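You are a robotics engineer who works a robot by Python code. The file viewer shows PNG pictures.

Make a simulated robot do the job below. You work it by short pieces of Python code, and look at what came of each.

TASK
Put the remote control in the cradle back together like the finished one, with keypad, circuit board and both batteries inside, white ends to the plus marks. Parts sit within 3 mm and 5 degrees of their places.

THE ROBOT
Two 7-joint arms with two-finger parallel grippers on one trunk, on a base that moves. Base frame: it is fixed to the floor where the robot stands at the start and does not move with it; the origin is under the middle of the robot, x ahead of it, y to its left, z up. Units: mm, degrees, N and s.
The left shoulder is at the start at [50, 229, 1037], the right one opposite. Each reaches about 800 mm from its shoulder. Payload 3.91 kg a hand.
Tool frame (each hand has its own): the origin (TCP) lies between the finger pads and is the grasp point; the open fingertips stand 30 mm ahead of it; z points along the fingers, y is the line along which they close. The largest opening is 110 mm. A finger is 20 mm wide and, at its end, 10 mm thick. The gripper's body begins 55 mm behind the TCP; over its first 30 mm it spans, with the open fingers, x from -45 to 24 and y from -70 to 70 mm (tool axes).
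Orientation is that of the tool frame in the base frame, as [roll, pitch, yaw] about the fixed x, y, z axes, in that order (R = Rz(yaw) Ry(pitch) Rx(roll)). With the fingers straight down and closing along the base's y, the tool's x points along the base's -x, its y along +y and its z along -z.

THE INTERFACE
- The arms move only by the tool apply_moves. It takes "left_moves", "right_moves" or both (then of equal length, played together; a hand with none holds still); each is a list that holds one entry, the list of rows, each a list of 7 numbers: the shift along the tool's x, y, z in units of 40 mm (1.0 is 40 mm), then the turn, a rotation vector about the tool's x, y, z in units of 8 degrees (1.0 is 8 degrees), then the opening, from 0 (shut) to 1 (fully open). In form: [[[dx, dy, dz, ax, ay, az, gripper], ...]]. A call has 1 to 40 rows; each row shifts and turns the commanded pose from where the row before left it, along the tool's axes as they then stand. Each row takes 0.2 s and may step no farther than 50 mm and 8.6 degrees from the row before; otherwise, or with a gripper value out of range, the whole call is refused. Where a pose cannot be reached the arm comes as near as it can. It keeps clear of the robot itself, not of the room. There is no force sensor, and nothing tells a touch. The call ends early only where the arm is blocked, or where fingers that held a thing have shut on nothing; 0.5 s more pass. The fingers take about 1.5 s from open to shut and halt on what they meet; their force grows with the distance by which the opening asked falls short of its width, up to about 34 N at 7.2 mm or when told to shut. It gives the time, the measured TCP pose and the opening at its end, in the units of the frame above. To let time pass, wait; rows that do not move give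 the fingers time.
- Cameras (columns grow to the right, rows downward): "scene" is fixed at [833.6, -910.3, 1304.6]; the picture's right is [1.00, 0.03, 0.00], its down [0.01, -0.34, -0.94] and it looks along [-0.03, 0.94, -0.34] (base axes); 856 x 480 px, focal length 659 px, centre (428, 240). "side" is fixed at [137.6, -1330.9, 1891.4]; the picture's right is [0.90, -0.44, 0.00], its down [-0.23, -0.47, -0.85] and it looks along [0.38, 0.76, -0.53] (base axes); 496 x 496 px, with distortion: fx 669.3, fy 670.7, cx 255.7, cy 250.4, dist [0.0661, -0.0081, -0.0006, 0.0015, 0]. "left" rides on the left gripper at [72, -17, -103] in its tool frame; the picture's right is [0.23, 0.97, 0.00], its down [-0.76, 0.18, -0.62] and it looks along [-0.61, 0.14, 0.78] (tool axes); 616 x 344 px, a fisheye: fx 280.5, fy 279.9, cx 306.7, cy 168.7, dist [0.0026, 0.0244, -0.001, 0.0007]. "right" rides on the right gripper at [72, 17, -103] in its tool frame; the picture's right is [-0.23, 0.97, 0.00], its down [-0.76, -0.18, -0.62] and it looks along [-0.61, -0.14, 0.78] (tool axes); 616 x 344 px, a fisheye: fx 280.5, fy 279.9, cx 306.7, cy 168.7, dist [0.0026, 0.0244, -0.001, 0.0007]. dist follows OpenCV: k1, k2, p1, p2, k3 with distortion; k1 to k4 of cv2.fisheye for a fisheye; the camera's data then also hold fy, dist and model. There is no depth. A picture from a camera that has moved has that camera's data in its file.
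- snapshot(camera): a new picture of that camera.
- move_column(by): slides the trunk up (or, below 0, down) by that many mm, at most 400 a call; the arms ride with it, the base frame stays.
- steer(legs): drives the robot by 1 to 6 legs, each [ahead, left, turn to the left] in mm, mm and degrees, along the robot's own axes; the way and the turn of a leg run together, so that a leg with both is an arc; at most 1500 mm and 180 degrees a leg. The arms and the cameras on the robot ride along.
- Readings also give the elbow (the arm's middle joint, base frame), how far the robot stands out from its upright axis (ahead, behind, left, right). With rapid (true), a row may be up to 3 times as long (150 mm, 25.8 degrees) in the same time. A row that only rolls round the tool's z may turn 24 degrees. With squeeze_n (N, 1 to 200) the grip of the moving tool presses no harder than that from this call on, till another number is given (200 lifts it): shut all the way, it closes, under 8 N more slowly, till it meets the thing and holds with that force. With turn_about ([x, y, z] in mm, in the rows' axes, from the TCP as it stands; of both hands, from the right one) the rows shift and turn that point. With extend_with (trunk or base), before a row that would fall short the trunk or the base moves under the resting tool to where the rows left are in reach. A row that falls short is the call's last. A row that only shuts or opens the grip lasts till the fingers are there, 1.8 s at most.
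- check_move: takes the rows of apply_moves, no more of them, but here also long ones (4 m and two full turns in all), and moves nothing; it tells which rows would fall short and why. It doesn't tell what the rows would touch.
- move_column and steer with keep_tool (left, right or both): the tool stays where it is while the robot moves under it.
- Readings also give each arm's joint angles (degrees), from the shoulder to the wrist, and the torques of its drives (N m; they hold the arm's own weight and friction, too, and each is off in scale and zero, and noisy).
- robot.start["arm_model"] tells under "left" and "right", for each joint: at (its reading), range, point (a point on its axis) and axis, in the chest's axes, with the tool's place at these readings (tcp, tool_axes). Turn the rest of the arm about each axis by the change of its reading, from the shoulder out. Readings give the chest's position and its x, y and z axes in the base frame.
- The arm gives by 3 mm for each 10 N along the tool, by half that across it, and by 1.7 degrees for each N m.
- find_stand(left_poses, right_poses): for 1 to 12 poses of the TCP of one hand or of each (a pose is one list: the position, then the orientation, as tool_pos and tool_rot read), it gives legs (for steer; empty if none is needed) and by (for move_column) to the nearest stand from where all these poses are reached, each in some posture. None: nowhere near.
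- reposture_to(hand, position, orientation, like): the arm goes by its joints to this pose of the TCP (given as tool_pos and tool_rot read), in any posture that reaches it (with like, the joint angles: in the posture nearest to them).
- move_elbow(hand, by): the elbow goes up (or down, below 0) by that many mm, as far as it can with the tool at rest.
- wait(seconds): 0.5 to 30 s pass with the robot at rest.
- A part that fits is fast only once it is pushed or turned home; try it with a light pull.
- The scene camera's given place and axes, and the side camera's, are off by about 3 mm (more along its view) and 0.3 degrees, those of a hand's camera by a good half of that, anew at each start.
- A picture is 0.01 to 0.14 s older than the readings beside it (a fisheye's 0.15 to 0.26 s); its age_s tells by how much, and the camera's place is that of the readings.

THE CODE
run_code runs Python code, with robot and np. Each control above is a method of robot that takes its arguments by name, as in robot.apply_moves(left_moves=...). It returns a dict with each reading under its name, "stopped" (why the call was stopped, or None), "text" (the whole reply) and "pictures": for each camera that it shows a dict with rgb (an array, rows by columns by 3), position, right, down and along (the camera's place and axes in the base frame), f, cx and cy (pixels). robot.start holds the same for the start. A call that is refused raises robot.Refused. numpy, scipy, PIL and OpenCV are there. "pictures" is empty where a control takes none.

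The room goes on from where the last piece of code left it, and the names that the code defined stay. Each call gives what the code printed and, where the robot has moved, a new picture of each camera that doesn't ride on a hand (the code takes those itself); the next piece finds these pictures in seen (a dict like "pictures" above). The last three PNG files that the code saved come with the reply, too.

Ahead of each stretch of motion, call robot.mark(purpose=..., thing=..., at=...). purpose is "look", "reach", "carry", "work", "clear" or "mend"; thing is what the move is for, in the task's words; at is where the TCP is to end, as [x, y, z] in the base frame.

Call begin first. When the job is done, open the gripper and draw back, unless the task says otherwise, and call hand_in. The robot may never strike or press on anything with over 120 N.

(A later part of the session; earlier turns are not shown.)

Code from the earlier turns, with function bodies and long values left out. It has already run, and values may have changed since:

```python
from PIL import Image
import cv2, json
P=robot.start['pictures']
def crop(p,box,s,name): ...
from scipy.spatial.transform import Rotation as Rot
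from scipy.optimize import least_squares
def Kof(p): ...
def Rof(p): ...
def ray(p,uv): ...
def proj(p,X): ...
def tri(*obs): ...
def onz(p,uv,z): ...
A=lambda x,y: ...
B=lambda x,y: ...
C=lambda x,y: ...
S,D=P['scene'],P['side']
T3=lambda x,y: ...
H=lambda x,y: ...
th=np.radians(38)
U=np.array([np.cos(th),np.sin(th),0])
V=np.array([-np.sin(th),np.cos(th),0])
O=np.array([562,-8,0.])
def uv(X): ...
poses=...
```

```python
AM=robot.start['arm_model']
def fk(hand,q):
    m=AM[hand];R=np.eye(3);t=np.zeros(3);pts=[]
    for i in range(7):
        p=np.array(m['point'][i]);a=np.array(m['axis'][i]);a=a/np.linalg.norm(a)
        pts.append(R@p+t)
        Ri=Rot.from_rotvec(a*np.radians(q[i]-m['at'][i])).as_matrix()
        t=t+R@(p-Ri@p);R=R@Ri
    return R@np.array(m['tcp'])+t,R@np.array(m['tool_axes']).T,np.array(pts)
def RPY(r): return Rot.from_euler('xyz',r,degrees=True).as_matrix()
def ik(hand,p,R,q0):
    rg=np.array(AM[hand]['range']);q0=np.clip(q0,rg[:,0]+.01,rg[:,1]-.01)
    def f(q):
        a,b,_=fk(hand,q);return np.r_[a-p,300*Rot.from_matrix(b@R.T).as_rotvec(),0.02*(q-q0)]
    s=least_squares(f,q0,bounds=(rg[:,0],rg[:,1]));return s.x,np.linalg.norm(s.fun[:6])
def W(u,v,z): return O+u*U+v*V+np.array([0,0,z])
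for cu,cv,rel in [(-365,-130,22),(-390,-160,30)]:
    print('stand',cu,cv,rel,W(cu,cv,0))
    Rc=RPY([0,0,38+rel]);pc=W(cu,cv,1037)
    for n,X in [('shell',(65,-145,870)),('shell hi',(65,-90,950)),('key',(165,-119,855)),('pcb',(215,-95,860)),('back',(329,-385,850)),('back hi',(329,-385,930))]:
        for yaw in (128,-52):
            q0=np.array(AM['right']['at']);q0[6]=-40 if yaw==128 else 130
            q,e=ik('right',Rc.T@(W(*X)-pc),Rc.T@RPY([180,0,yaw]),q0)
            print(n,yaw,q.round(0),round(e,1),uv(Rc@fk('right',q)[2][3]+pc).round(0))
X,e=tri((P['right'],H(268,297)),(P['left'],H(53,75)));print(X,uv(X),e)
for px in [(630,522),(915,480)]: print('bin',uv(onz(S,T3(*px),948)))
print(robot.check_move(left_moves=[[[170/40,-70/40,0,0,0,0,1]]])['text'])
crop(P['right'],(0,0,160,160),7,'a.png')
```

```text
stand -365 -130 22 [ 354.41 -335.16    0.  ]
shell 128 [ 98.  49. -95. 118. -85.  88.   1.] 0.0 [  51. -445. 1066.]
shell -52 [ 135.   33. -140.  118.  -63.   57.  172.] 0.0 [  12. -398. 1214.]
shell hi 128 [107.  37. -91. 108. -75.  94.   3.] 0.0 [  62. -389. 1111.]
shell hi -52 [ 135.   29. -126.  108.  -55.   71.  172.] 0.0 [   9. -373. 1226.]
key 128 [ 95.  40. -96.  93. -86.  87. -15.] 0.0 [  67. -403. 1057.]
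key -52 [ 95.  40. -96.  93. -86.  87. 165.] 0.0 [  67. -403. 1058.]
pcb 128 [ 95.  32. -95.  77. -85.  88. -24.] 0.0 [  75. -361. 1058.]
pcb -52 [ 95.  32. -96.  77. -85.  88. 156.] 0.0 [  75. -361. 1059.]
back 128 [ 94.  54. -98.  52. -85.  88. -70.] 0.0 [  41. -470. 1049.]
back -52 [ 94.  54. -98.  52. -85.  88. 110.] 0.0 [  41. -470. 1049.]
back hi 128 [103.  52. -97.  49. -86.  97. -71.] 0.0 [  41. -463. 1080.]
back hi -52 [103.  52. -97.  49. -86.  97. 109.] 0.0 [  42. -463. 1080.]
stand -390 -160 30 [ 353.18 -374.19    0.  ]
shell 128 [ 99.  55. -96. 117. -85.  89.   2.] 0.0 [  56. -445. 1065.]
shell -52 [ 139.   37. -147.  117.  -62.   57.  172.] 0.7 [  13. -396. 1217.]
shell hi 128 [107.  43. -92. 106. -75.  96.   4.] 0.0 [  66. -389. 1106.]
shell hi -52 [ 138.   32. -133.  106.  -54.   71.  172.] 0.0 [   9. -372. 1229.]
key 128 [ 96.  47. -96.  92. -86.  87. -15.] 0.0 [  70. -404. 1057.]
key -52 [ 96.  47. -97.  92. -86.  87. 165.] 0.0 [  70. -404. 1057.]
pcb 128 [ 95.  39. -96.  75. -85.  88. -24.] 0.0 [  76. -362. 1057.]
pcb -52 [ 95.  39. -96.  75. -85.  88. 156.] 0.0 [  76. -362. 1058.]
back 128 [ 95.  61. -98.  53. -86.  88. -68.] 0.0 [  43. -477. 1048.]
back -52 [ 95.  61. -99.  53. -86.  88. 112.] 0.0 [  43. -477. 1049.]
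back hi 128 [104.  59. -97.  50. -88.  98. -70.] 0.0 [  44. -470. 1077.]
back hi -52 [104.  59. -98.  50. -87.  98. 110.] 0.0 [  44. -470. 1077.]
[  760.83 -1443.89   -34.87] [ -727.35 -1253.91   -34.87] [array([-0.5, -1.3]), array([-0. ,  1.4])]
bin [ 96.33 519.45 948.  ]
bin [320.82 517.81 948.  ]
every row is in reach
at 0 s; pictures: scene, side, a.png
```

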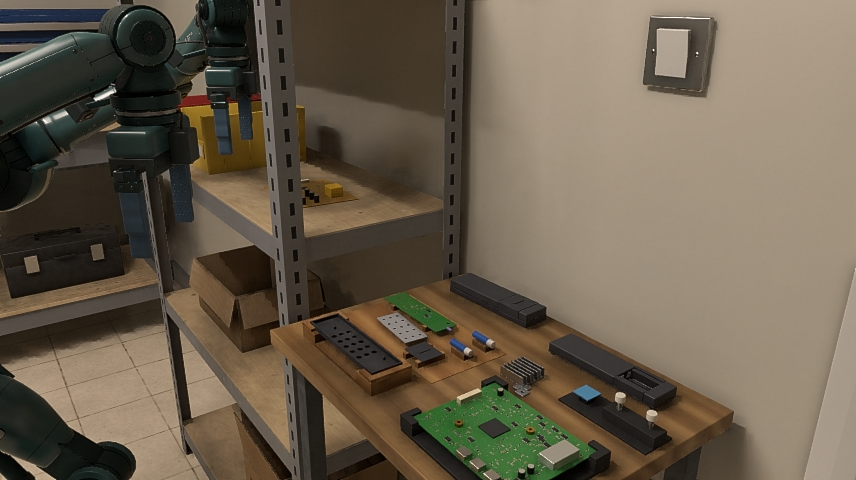

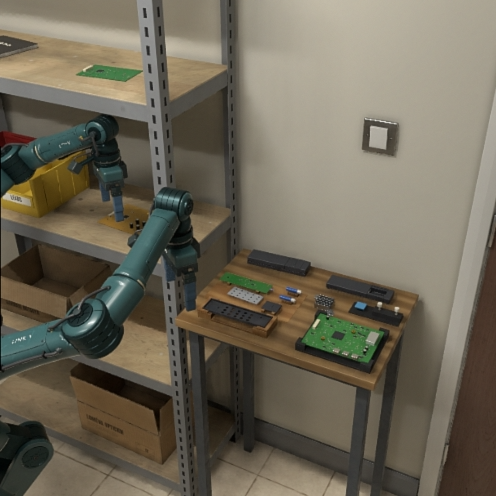

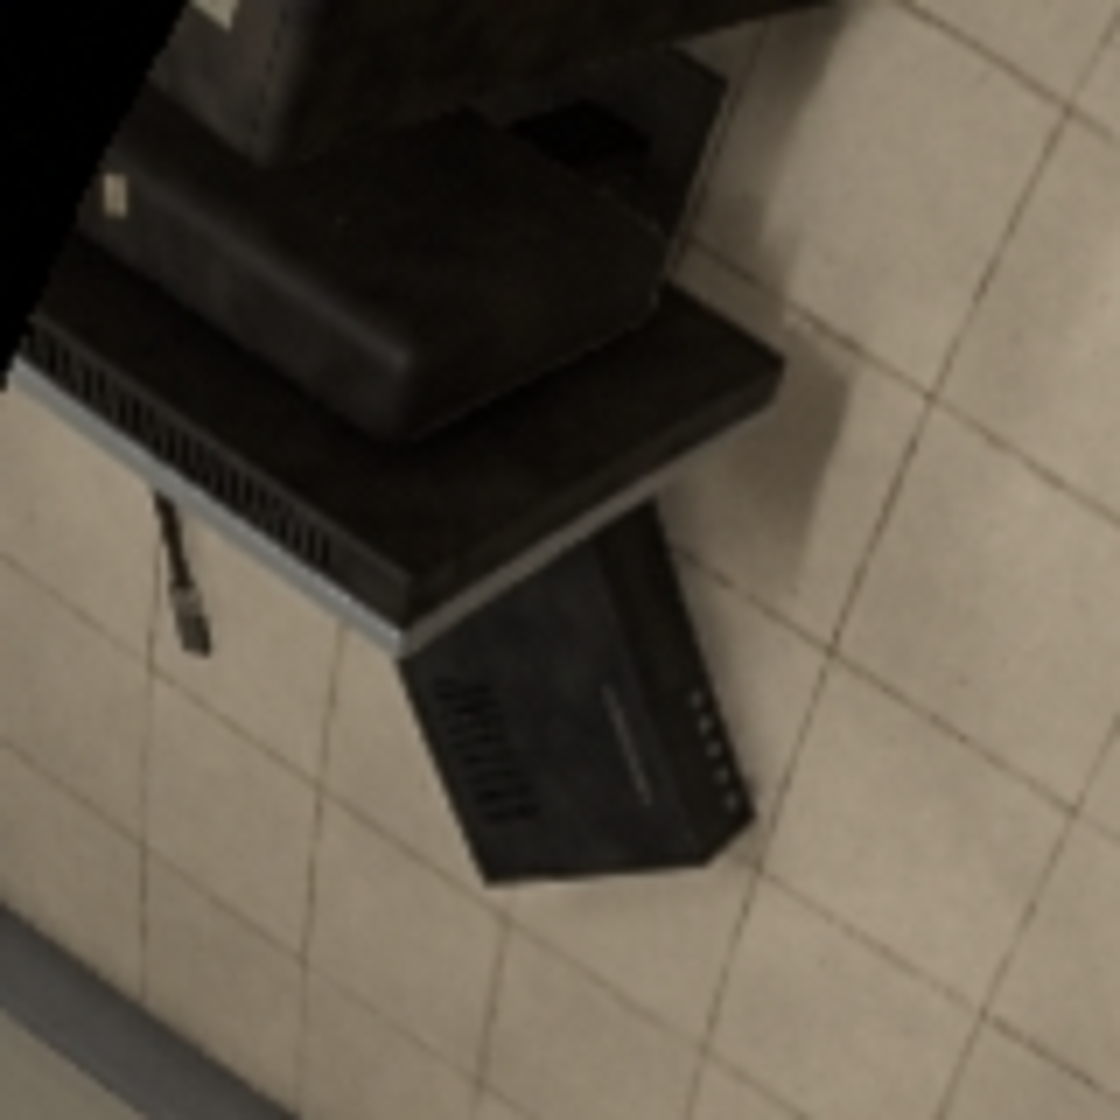

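```python
def leg_to(r,goal,head):
    c=np.array(r['chest position']);ax=np.array(r['chest axes']);h=np.degrees(np.arctan2(ax[0][1],ax[0][0]))
    d=(RPY([0,0,h]).T@(goal-c))[:2];f=np.radians(head-h)
    M=np.array([[np.sin(f),-(1-np.cos(f))],[1-np.cos(f),np.sin(f)]])/f
    return np.r_[np.linalg.solve(M,d),head-h]
goal=W(-390,-165,0);leg=leg_to(robot.start,goal,68);print(leg)
robot.mark(purpose='reach',thing='keypad',at=list(W(163,-85,1077)))
r=robot.steer(legs=[list(leg*0.55)]);print(r['text'])
leg2=leg_to(r,goal,68);print(leg2,leg*0.45)
if r['stopped'] is None and np.abs(leg2-leg*.45)[:2].max()<30:
    r=robot.steer(legs=[list(leg2)]);print(r['text'])
print(uv(r['chest position']),uv(r['left_tool_pos']),uv(r['right_tool_pos']))
s=robot.snapshot(camera='right');print(s.keys());crop(s['pictures']['right'],(0,0,616,344),2.5,'a.png')
```

```text
[  89.83 -544.61   68.  ]
time: 3.3
left_tool_pos: [413.8, 179.5, 1098.3]
left_tool_rot: [180.0, -0.1, -142.4]
left_grip_width: 109.7
left_joint angles: [115.2, 31.8, -82.1, 75.6, -73.0, 115.2, -130.8]
left_joint torques: [11.41, -2.23, 5.46, -0.27, 0.06, 0.06, 0.08]
left_elbow: [148.5, 215.8, 1157.2]
right_tool_pos: [678.8, -114.2, 1076.5]
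right_tool_rot: [-180.0, 0.0, -142.5]
right_grip_width: 109.7
right_joint angles: [114.8, 32.0, -87.8, 70.0, -74.7, 111.3, -138.7]
right_joint torques: [13.42, -0.39, 3.52, -0.76, -0.04, -0.05, -0.03]
right_elbow: [604.6, -380.5, 1151.6]
trunk travel left (down, up): [-257.0, 246.0]
robot x, y, heading: [143.3, -265.4, 37.4]
stands out: [567.0, 295.0, 443.0, 440.0]
chest position: [140.5, -264.5, 1036.0]
chest axes: [[0.7932, 0.6089, -0.0001], [-0.6089, 0.7932, -0.0002], [-0.0001, 0.0002, 1.0]]
[  40.6  -243.39   30.49] [  40.42 -245.07   30.6 ]
time: 6.1
left_tool_pos: [365.9, 143.8, 1099.5]
left_tool_rot: [179.9, -0.1, -111.9]
left_grip_width: 109.7
left_joint angles: [115.2, 31.8, -82.1, 75.6, -73.0, 115.2, -130.8]
left_joint torques: [11.37, -2.05, 5.54, -0.38, 0.05, 0.1, 0.05]
left_elbow: [117.1, 39.0, 1155.5]
right_tool_pos: [743.1, 26.7, 1076.0]
right_tool_rot: [-180.0, -0.1, -112.1]
right_grip_width: 109.7
right_joint angles: [114.8, 32.0, -87.8, 70.0, -74.7, 111.3, -138.7]
right_joint torques: [13.78, -1.31, 3.66, -1.22, -0.03, -0.03, -0.05]
right_elbow: [814.3, -243.0, 1151.9]
trunk travel left (down, up): [-257.0, 246.0]
robot x, y, heading: [354.2, -376.6, 67.8]
stands out: [567.0, 295.0, 443.0, 439.0]
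chest position: [354.1, -376.9, 1037.5]
chest axes: [[0.3759, 0.9266, -0.0002], [-0.9266, 0.3759, -0.0004], [-0.0003, 0.0003, 1.0]]
[-390.94 -162.7  1037.5 ] [ -61.07  240.35 1099.5 ] [ 164.07  -84.15 1076.  ]
dict_keys(['stopped', 'text', 'taken', 'pictures'])
at 6 s; pictures: scene, side, a.png
```

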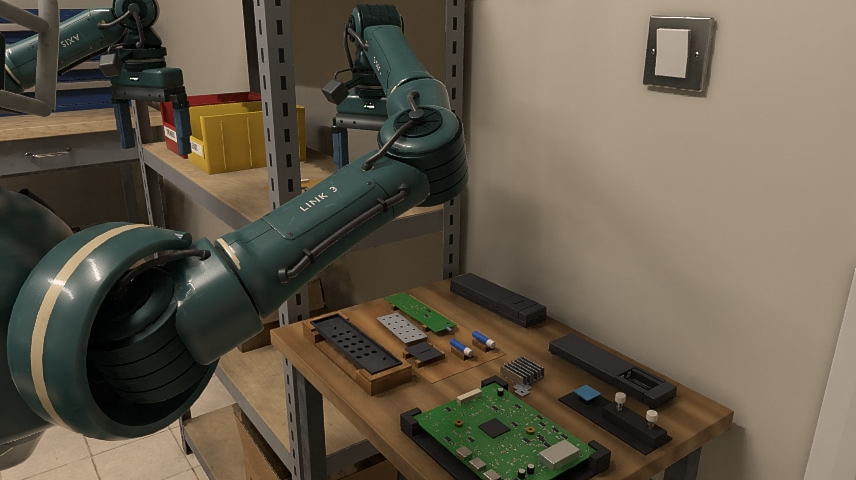

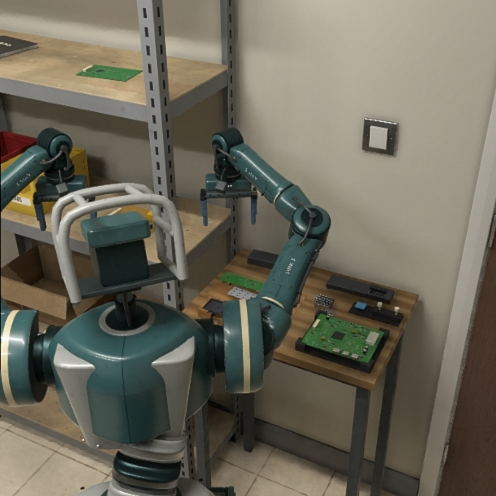

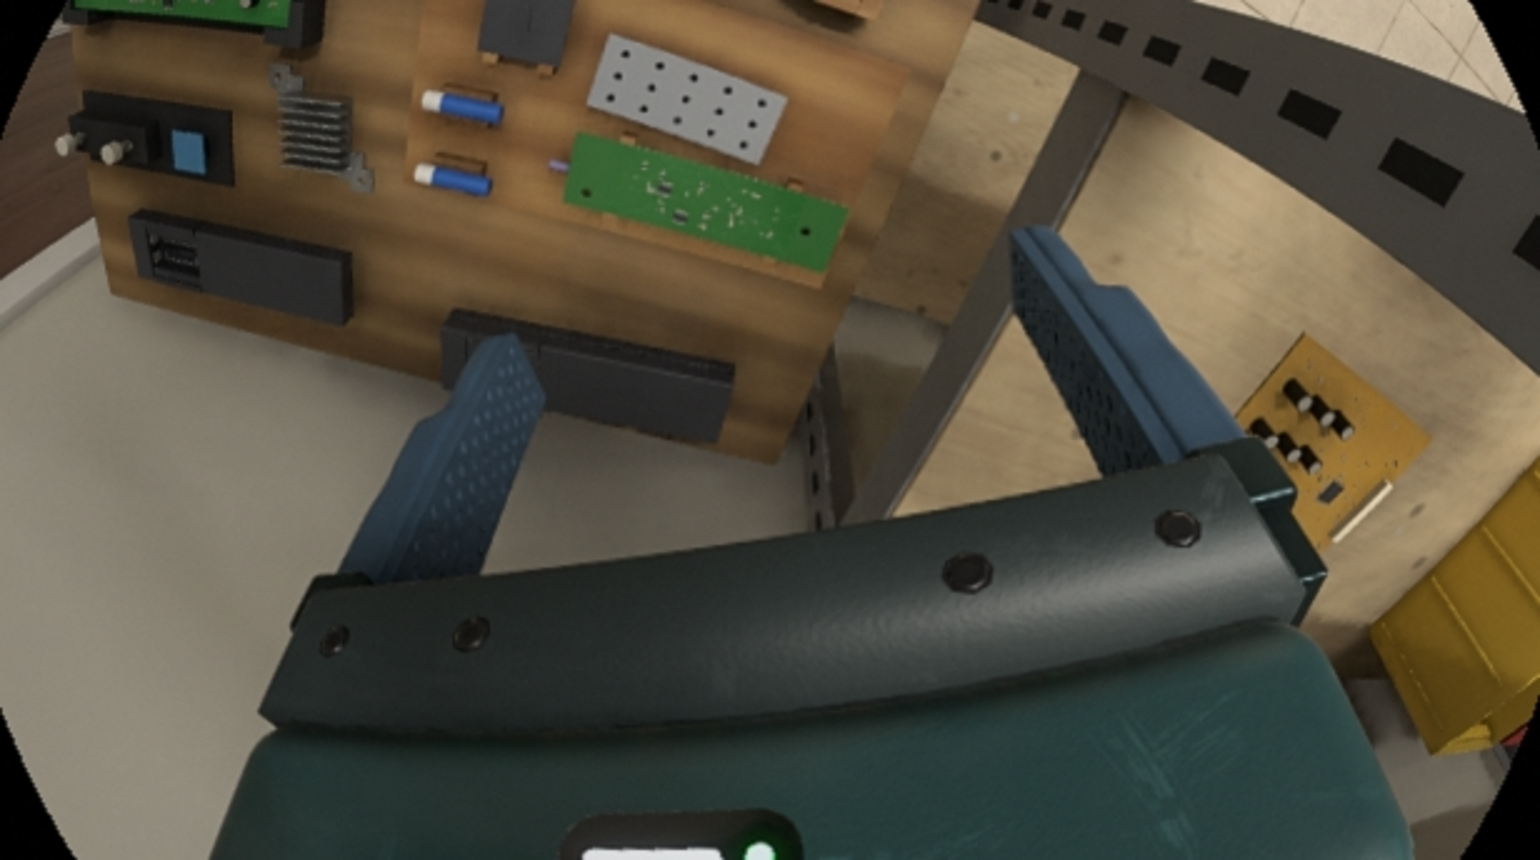

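```python
from scipy.spatial.transform import Slerp
views={}
last=r
def snap(name,n=6):
    ps=[robot.snapshot(camera='right')['pictures']['right'] for i in range(n)]
    p=dict(ps[-1]);p['img']=np.mean([q['rgb'].astype(np.float32) for q in ps[1:]],0);p['rgb']=p['img'].round().astype(np.uint8)
    p['tp']=np.array(last['right_tool_pos']);p['tR']=RPY(last['right_tool_rot']);p['w']=last['right_grip_width']
    p['cp']=cmd['p'].copy();p['cR']=cmd['R'].copy();p['q']=last['right_joint angles']
    views[name]=p;return p
cmd={'p':np.array(r['right_tool_pos']),'R':RPY(r['right_tool_rot']),'g':110.}
snap('v0')
def RT(a=0,tilt=0):
    # a: heading of the tool's x from the table's left direction; tilt about the tool's y
    return RPY([180,0,128+a])@RPY([0,tilt,0])
def plan(wps):
    # wps: (position, R or None, opening mm or None, step mm[, signed turn about base z])
    p,R,g=cmd['p'].copy(),cmd['R'].copy(),cmd['g'];rows=[]
    for w in wps:
        p1=p if w[0] is None else np.array(w[0],float);R1=R if w[1] is None else w[1];g1=g if w[2] is None else w[2];st=w[3]
        rv=Rot.from_matrix(R1@R.T).as_rotvec()
        n=max(1,int(np.ceil(max(np.linalg.norm(p1-p)/st,np.degrees(np.linalg.norm(rv))/8.3))))
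        p0,R0,g0=p.copy(),R.copy(),g
        for i in range(1,n+1):
            t=i/n;pn=p0+(p1-p0)*t;Rn=Rot.from_rotvec(rv*t).as_matrix()@R0;g=g0+(g1-g0)*t
            rows.append([float(x) for x in np.r_[R.T@(pn-p)/40,np.degrees(Rot.from_matrix(R.T@Rn).as_rotvec())/8,g/110]]);p,R=pn,Rn
    return rows,p,R,g
def rep():
    e=np.degrees(Rot.from_matrix(RPY(last['right_tool_rot'])@cmd['R'].T).as_rotvec())
    print('t',last['time'],'stop',last['stopped'],'uvz',uv(last['right_tool_pos']),'cmd',uv(cmd['p']),'rot err uvz',np.array([e@U,e@V,e[2]]),'w',last['right_grip_width'])
    print('  q',last['right_joint angles'],'tau',last['right_joint torques'],'chest',last['chest position'],'elbow',uv(last['right_elbow']).round(0))
hist=[]
def go(wps,**kw):
    global last
    rows,p,R,g=plan(wps)
    assert len(rows)<=40,len(rows)
    c=robot.check_move(right_moves=[rows])['text']
    if 'every row is in reach' not in c: raise RuntimeError(c)
    last=robot.apply_moves(right_moves=[rows],**kw);cmd.update(p=p,R=R,g=g)
    hist.append(({k:v for k,v in last.items() if k!='pictures'},dict(cmd)));rep()
    if last['stopped']: raise RuntimeError(last['text'])
    return last
def show(p,name,box=(0,0,616,344),s=2.5,gam=1.):
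    im=p.get('img',p['rgb']).astype(np.float32)[box[1]:box[3],box[0]:box[2]]
    im=cv2.resize(im,None,fx=s,fy=s,interpolation=cv2.INTER_CUBIC)
    Image.fromarray((255*(np.clip(im,0,255)/255)**gam).astype(np.uint8)).save(name)
tgt=W(145,-112,945)
robot.mark(purpose='reach',thing='keypad',at=list(W(165,-119,855)))
go([(W(158,-112,1020),RT(60),None,30),(tgt,RT(0),None,30)])
p=snap('v1');show(p,'a.png',gam=.7)
print(p['tR'].T@(p['position']-p['tp']),p['tR'].T@Rof(p))
```

```text
t 9.7 stop None uvz [ 144.47 -111.35  945.3 ] cmd [ 145. -112.  945.] rot err uvz [ 0.   0.2 -0.1] w 109.7
  q [116.3, 42.9, -109.7, 92.5, -70.8, 88.2, -13.9] tau [12.64, -1.31, 4.42, -1.41, 0.01, -0.02, -0.07] chest [354.5, -377.2, 1037.7] elbow [  52. -400. 1139.]
[  70.59   17.72 -101.86] [[-0.23 -0.76 -0.61]
 [ 0.97 -0.18 -0.14]
 [ 0.   -0.62  0.78]]
at 10 s; pictures: scene, side, a.png
```

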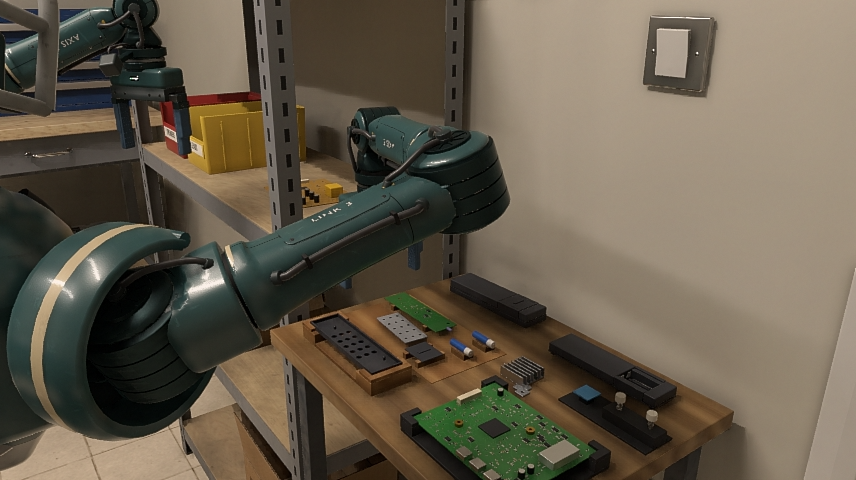

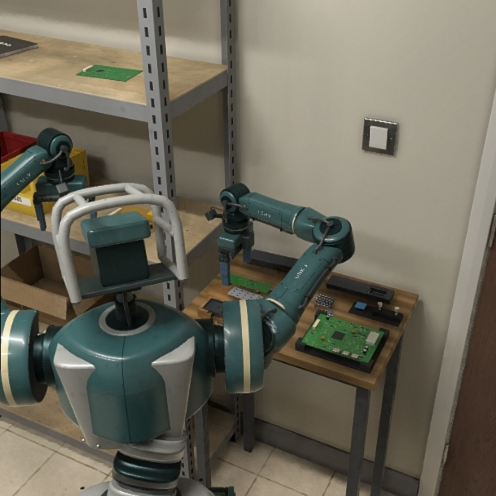

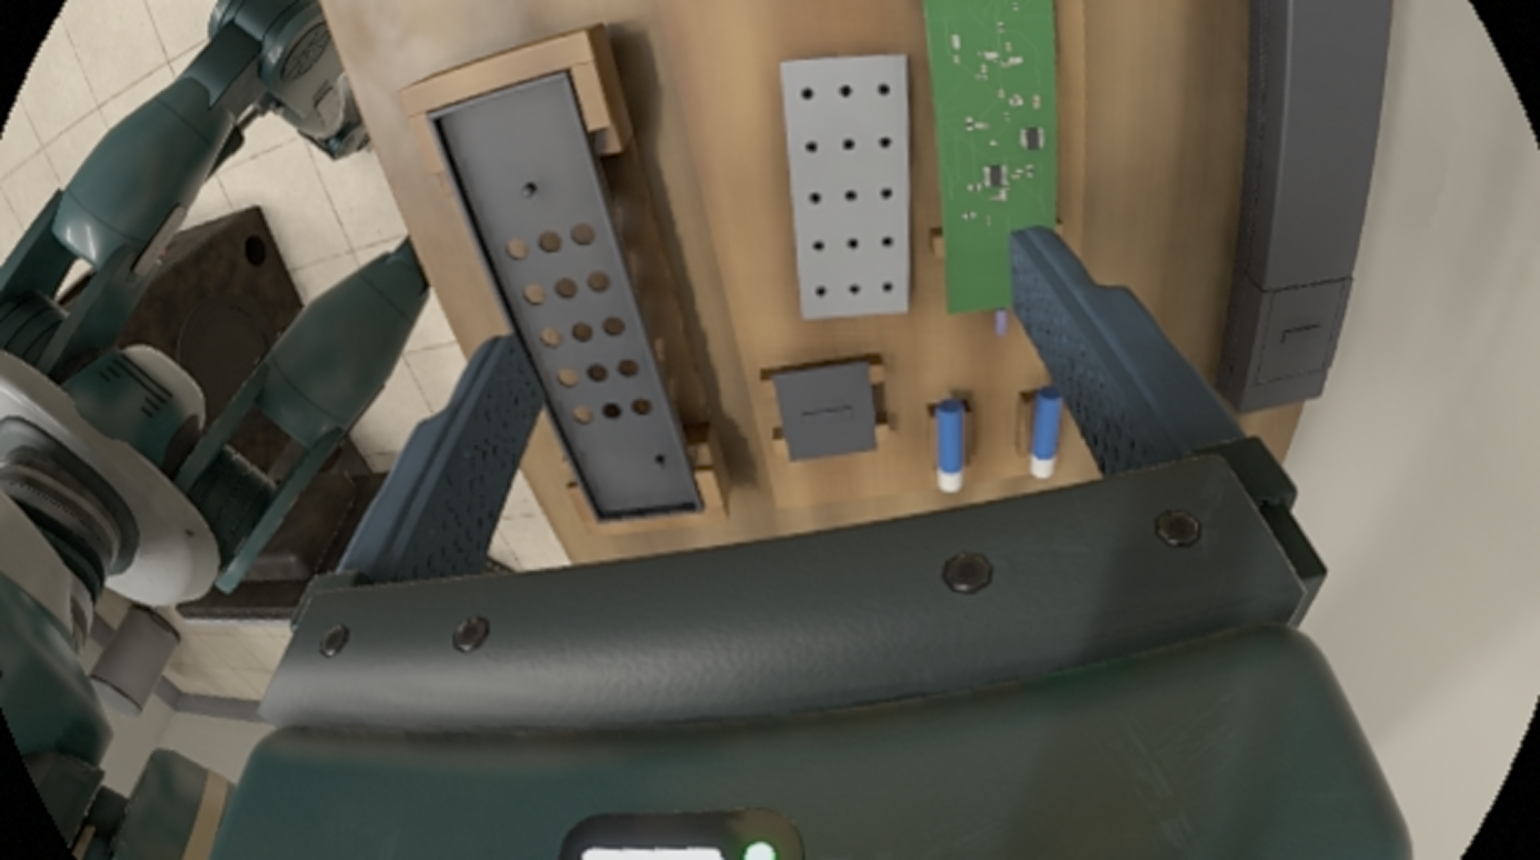

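```python
def ortho(p,z,u0,u1,v0,v1,s=6,gam=.7,grid=10):
    # picture right = -v, picture up = +u
    vs=v1-(np.arange(int((v1-v0)*s))+.5)/s;us=u1-(np.arange(int((u1-u0)*s))+.5)/s
    vv,uu=np.meshgrid(vs,us);X=O+uu[...,None]*U+vv[...,None]*V+np.array([0,0,z])
    m=proj(p,X.reshape(-1,3)).reshape(uu.shape+(2,)).astype(np.float32)
    im=cv2.remap(p.get('img',p['rgb']).astype(np.float32),m[...,0],m[...,1],cv2.INTER_CUBIC)
    im=(255*(np.clip(im,0,255)/255)**gam).astype(np.uint8)
    if grid:
        for v in range(int(np.ceil(v0/grid))*grid,int(v1)+1,grid):
            x=int((v1-v)*s);cv2.putText(im,str(v),(x-14,12),0,.36,(255,255,0),1)
            for u in range(int(np.ceil(u0/grid))*grid,int(u1)+1,grid): cv2.circle(im,(x,int((u1-u)*s)),1,(0,255,255),-1)
        for u in range(int(np.ceil(u0/grid))*grid,int(u1)+1,grid): cv2.putText(im,str(u),(0,int((u1-u)*s)+4),0,.36,(255,255,0),1)
    return im
def save(im,n): Image.fromarray(im).save(n)
save(ortho(views['v1'],845,20,120,-260,-30,s=6.5),'a.png')
save(ortho(views['v1'],828,110,260,-260,-10,s=6),'b.png')
save(ortho(views['v0'],828,110,260,-260,-10,s=6),'c.png')
a=robot.snapshot(camera='right')['pictures']['right'];b=robot.snapshot(camera='right')['pictures']['right']
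print(np.std(a['rgb'].astype(float)-b['rgb']),a['position'],b['position'],views['v1']['position'])
for k,p in views.items(): print(k,p['tR'].T@(p['position']-p['tp']),p['cR'].T@(p['position']-p['cp']))
```

```text
1.3935874821559382 [ 715.3   60.  1047.1] [ 715.3   60.  1047.1] [ 715.3   60.  1047.1]
v0 [  73.48   18.91 -104.97] [  73.48   18.91 -104.97]
v1 [  70.59   17.72 -101.86] [  71.2    17.67 -102.1 ]
at 10 s; pictures: a.png, b.png, c.png
```

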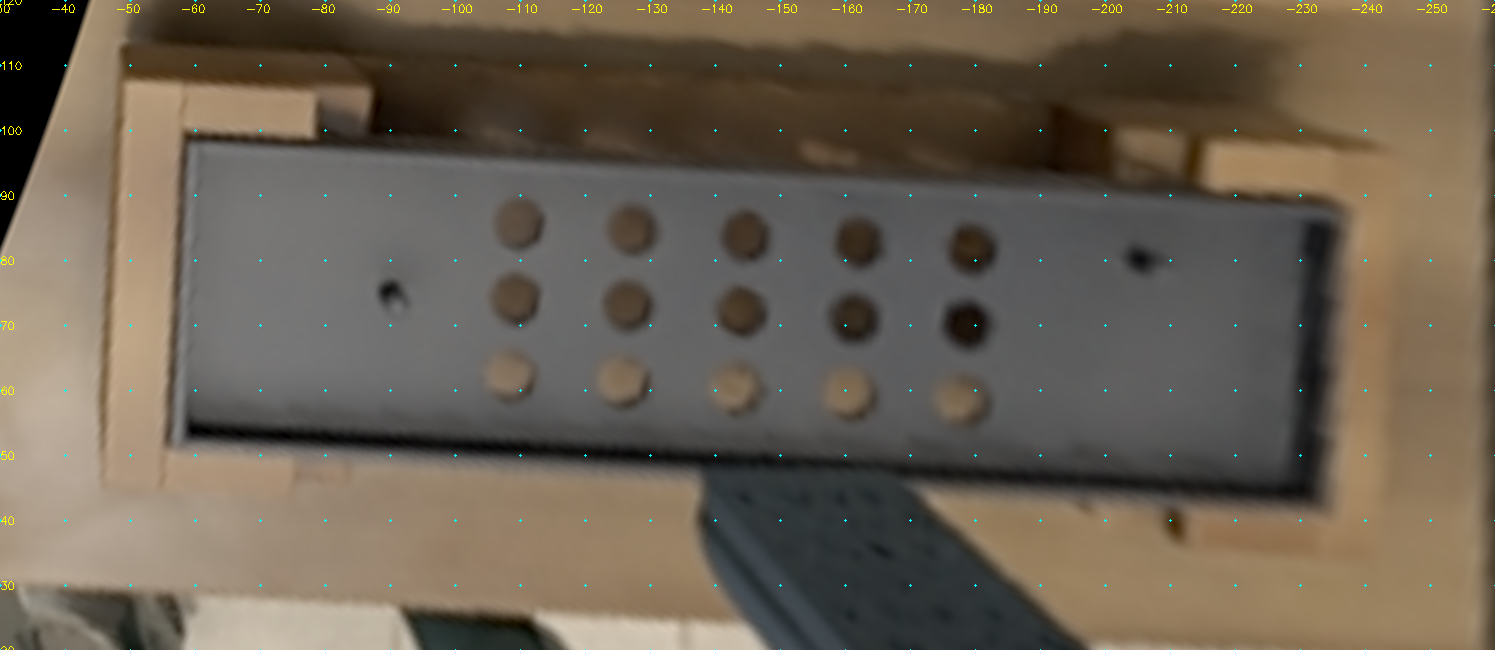

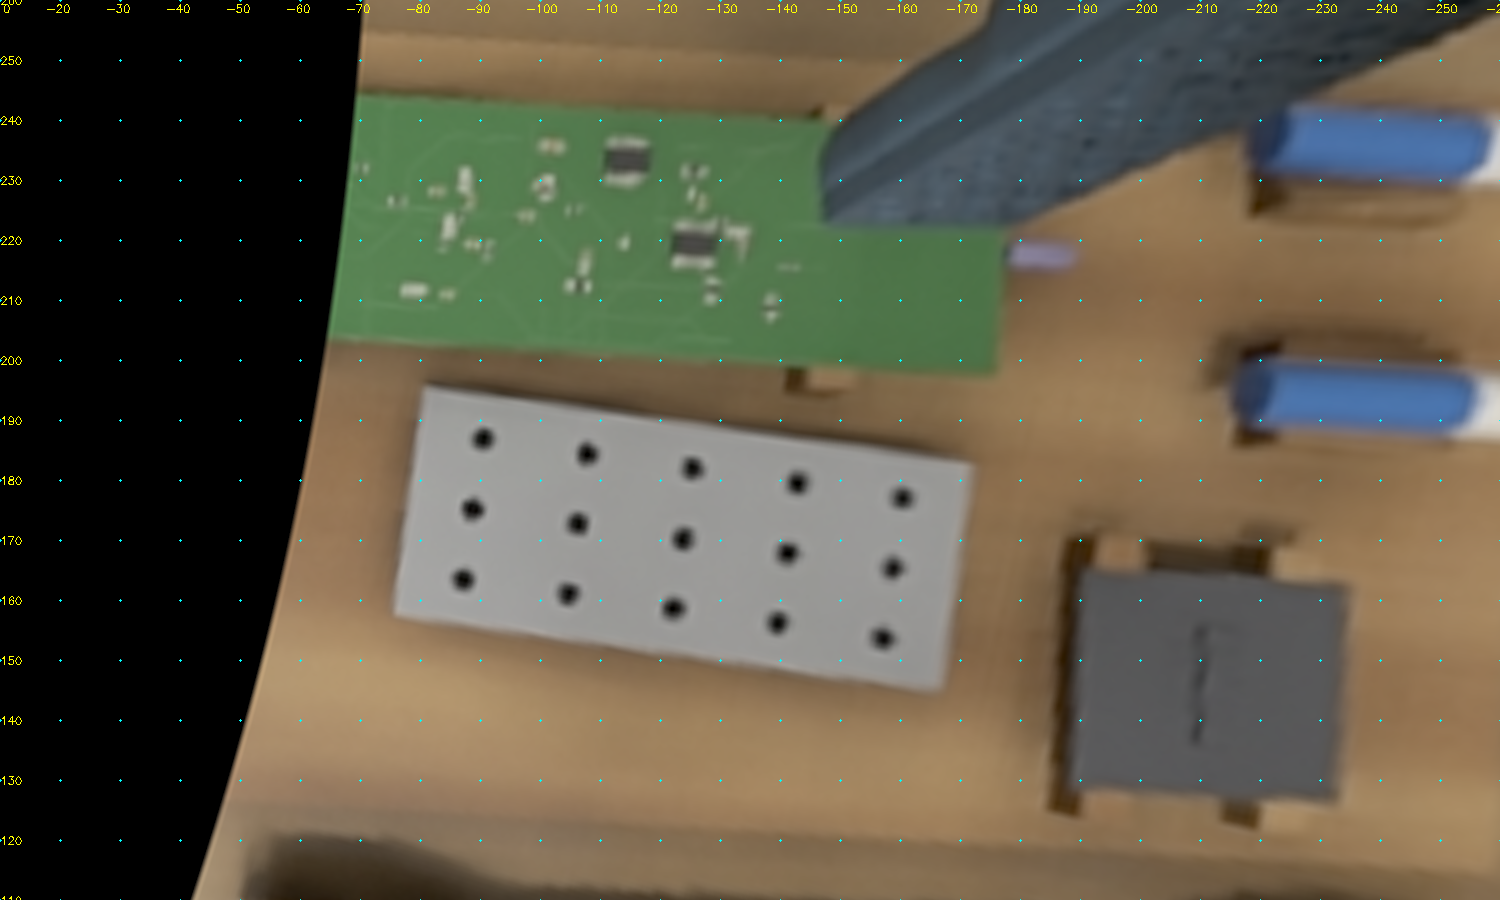

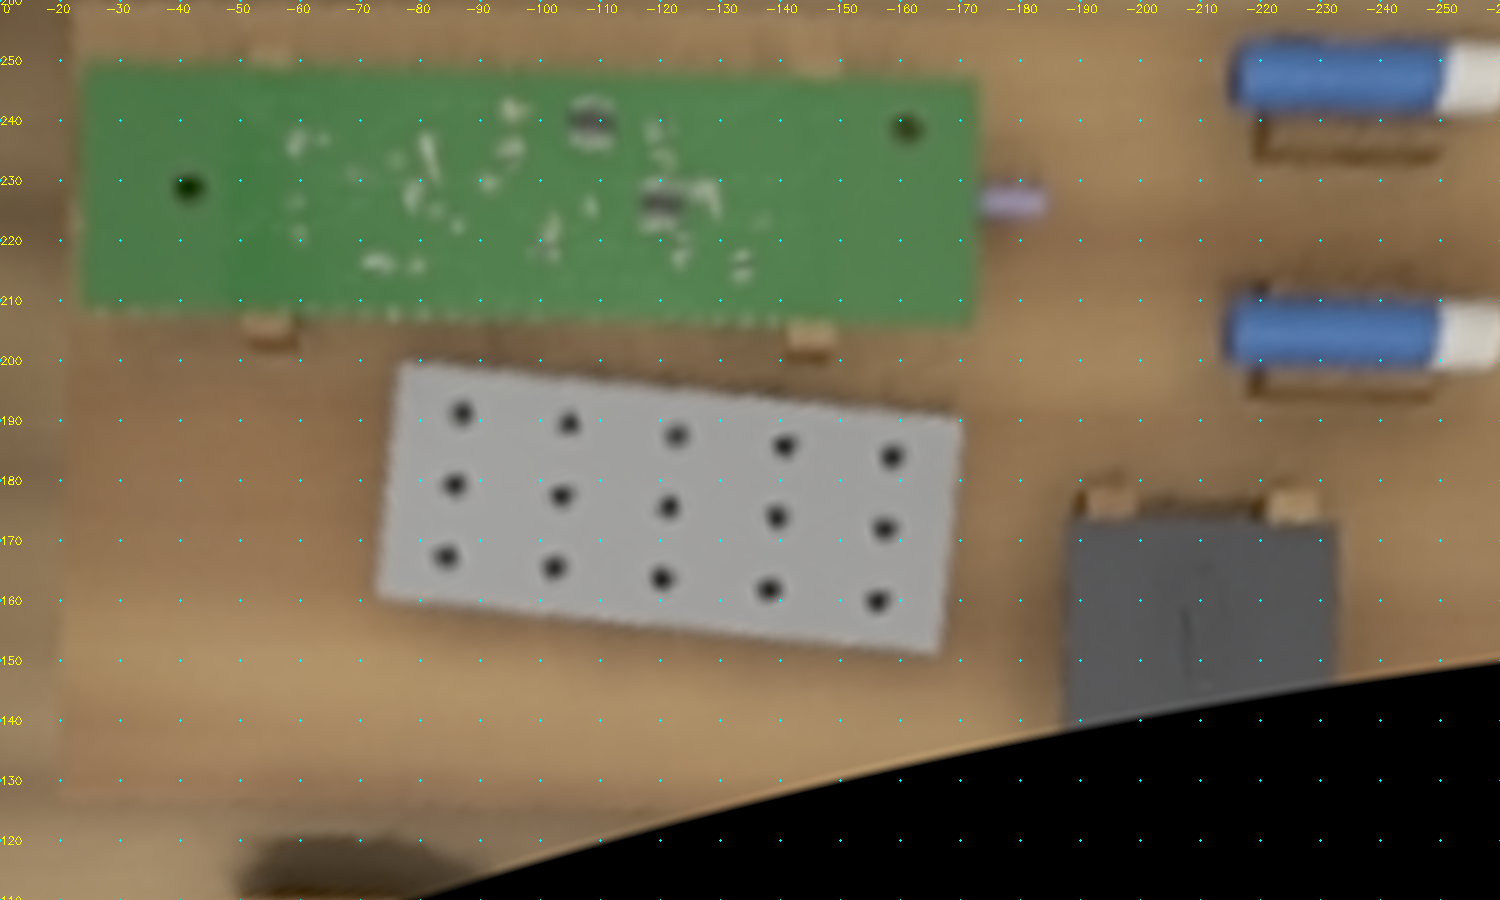

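```python
print(s['text'],s['taken'])
x=robot.snapshot(camera='right');print(x['text'],x['taken'])
ps=dict(P['right']);ps['tp']=np.array(robot.start['right_tool_pos']);ps['tR']=RPY(robot.start['right_tool_rot']);ps['cp']=ps['tp'];ps['cR']=ps['tR'];ps['img']=ps['rgb'].astype(np.float32);views['s']=ps
np.set_printoptions(precision=4)
for k,p in views.items(): print(k,p['tR'].T@(p['position']-p['tp']),'\n',p['tR'].T@Rof(p),p['age_s'],p['f'],p['cx'],p['dist'])
np.set_printoptions(precision=2)
print(np.abs(s['pictures']['right']['rgb']-views['v0']['img']).mean())
save(ortho(S,830,20,260,-260,-10,s=4),'a.png');save(ortho(D,830,20,260,-260,-10,s=4),'b.png');save(ortho(ps,845,20,260,-260,-10,s=4),'c.png')
```

```text
taken 
taken 
v0 [  73.484    18.912  -104.9719] 
 [[-0.2263 -0.7595 -0.6097]
 [ 0.9741 -0.1767 -0.1413]
 [-0.0005 -0.626   0.7798]] 0.246 280.5 306.7 [ 0.0026  0.0244 -0.001   0.0007]
v1 [  70.5865   17.7164 -101.8625] 
 [[-0.2283 -0.7619 -0.6062]
 [ 0.9736 -0.1786 -0.1422]
 [ 0.0002 -0.6227  0.7825]] 0.22 280.5 306.7 [ 0.0026  0.0244 -0.001   0.0007]
s [  72.3   16.1 -102.9] 
 [[-0.2272 -0.7615 -0.6071]
 [ 0.9738 -0.177  -0.1424]
 [ 0.001  -0.6234  0.7819]] 0.231 280.5 306.7 [ 0.0026  0.0244 -0.001   0.0007]
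3.8176064
at 10 s; pictures: a.png, b.png, c.png
```

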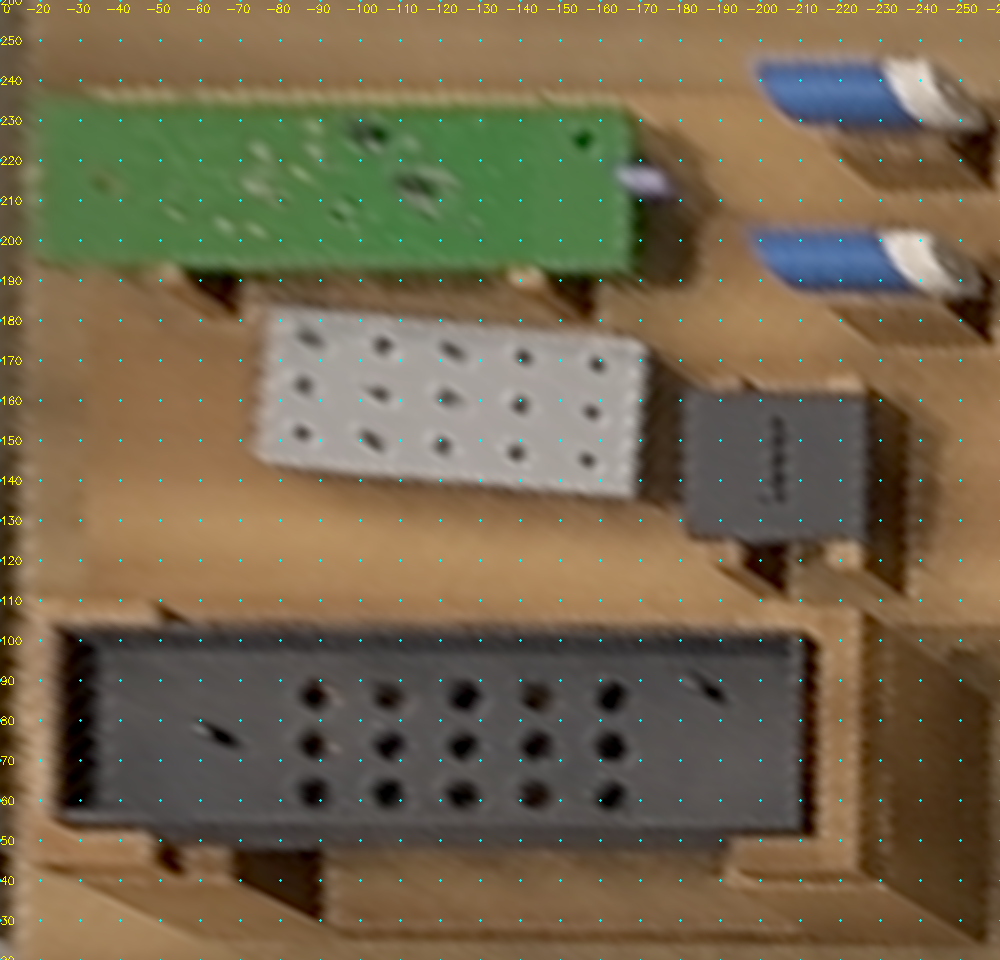

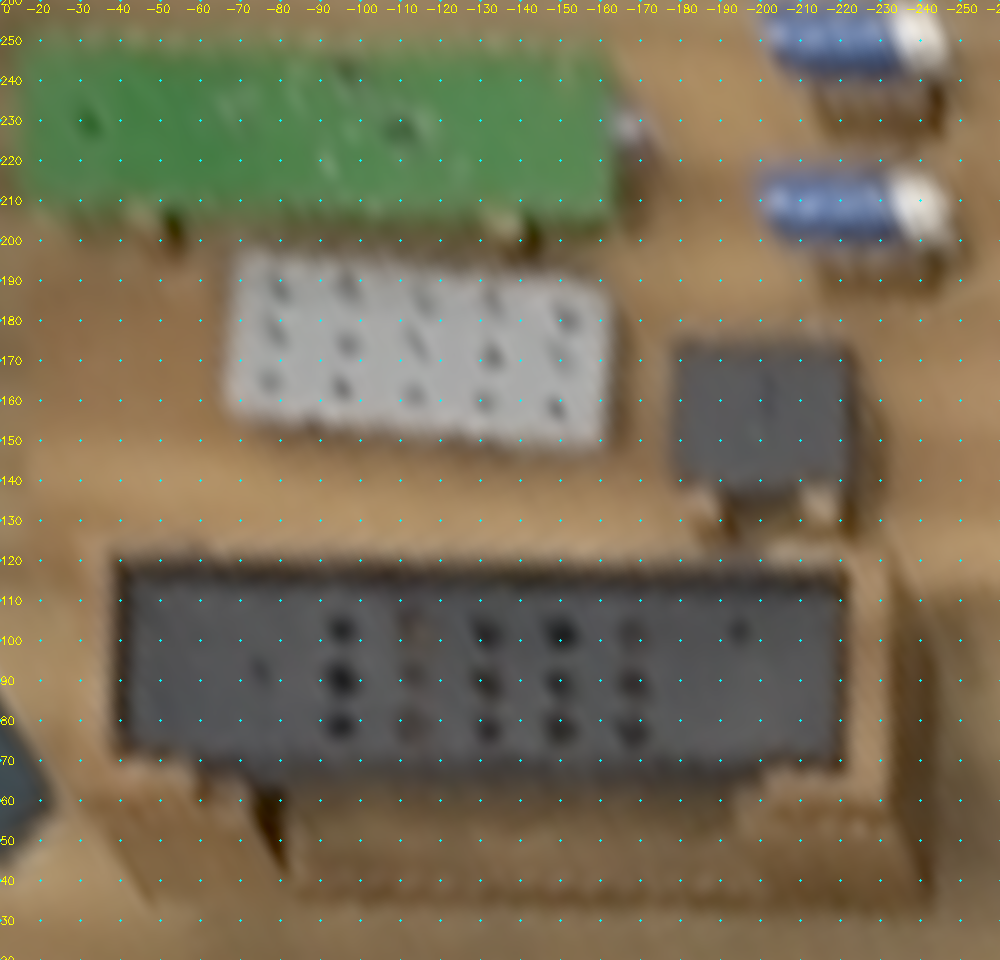

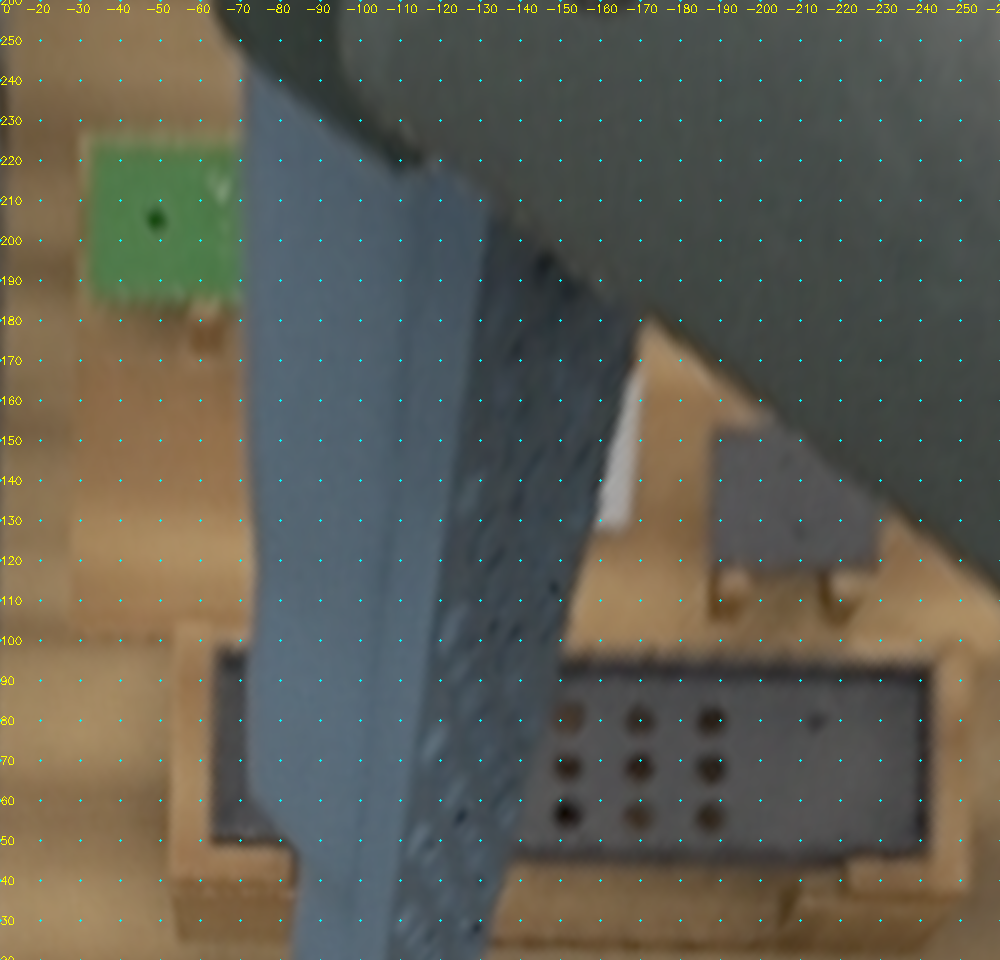

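```python
old=views.pop('v1')
last=robot.wait(seconds=0.5);rep()
p=snap('v1');show(p,'a.png',gam=.7)
print(p['tR'].T@(p['position']-p['tp']),p['cR'].T@(p['position']-p['cp']))
save(ortho(views['v1'],845,20,120,-260,-30,s=6.5),'b.png')
save(ortho(views['v1'],828,110,260,-280,-30,s=6),'c.png')
```

```text
t 10.2 stop None uvz [ 144.71 -111.54  945.6 ] cmd [ 145. -112.  945.] rot err uvz [0.1 0.3 0. ] w 109.7
  q [116.4, 42.9, -109.6, 92.5, -70.8, 88.3, -14.2] tau [12.49, -1.72, 4.16, -1.65, -0.04, -0.09, -0.16] chest [354.6, -377.3, 1037.7] elbow [  52. -400. 1139.]
[  70.7    17.38 -101.77] [  70.98   17.62 -102.4 ]
at 10 s; pictures: scene, side, a.png, b.png, c.png
```

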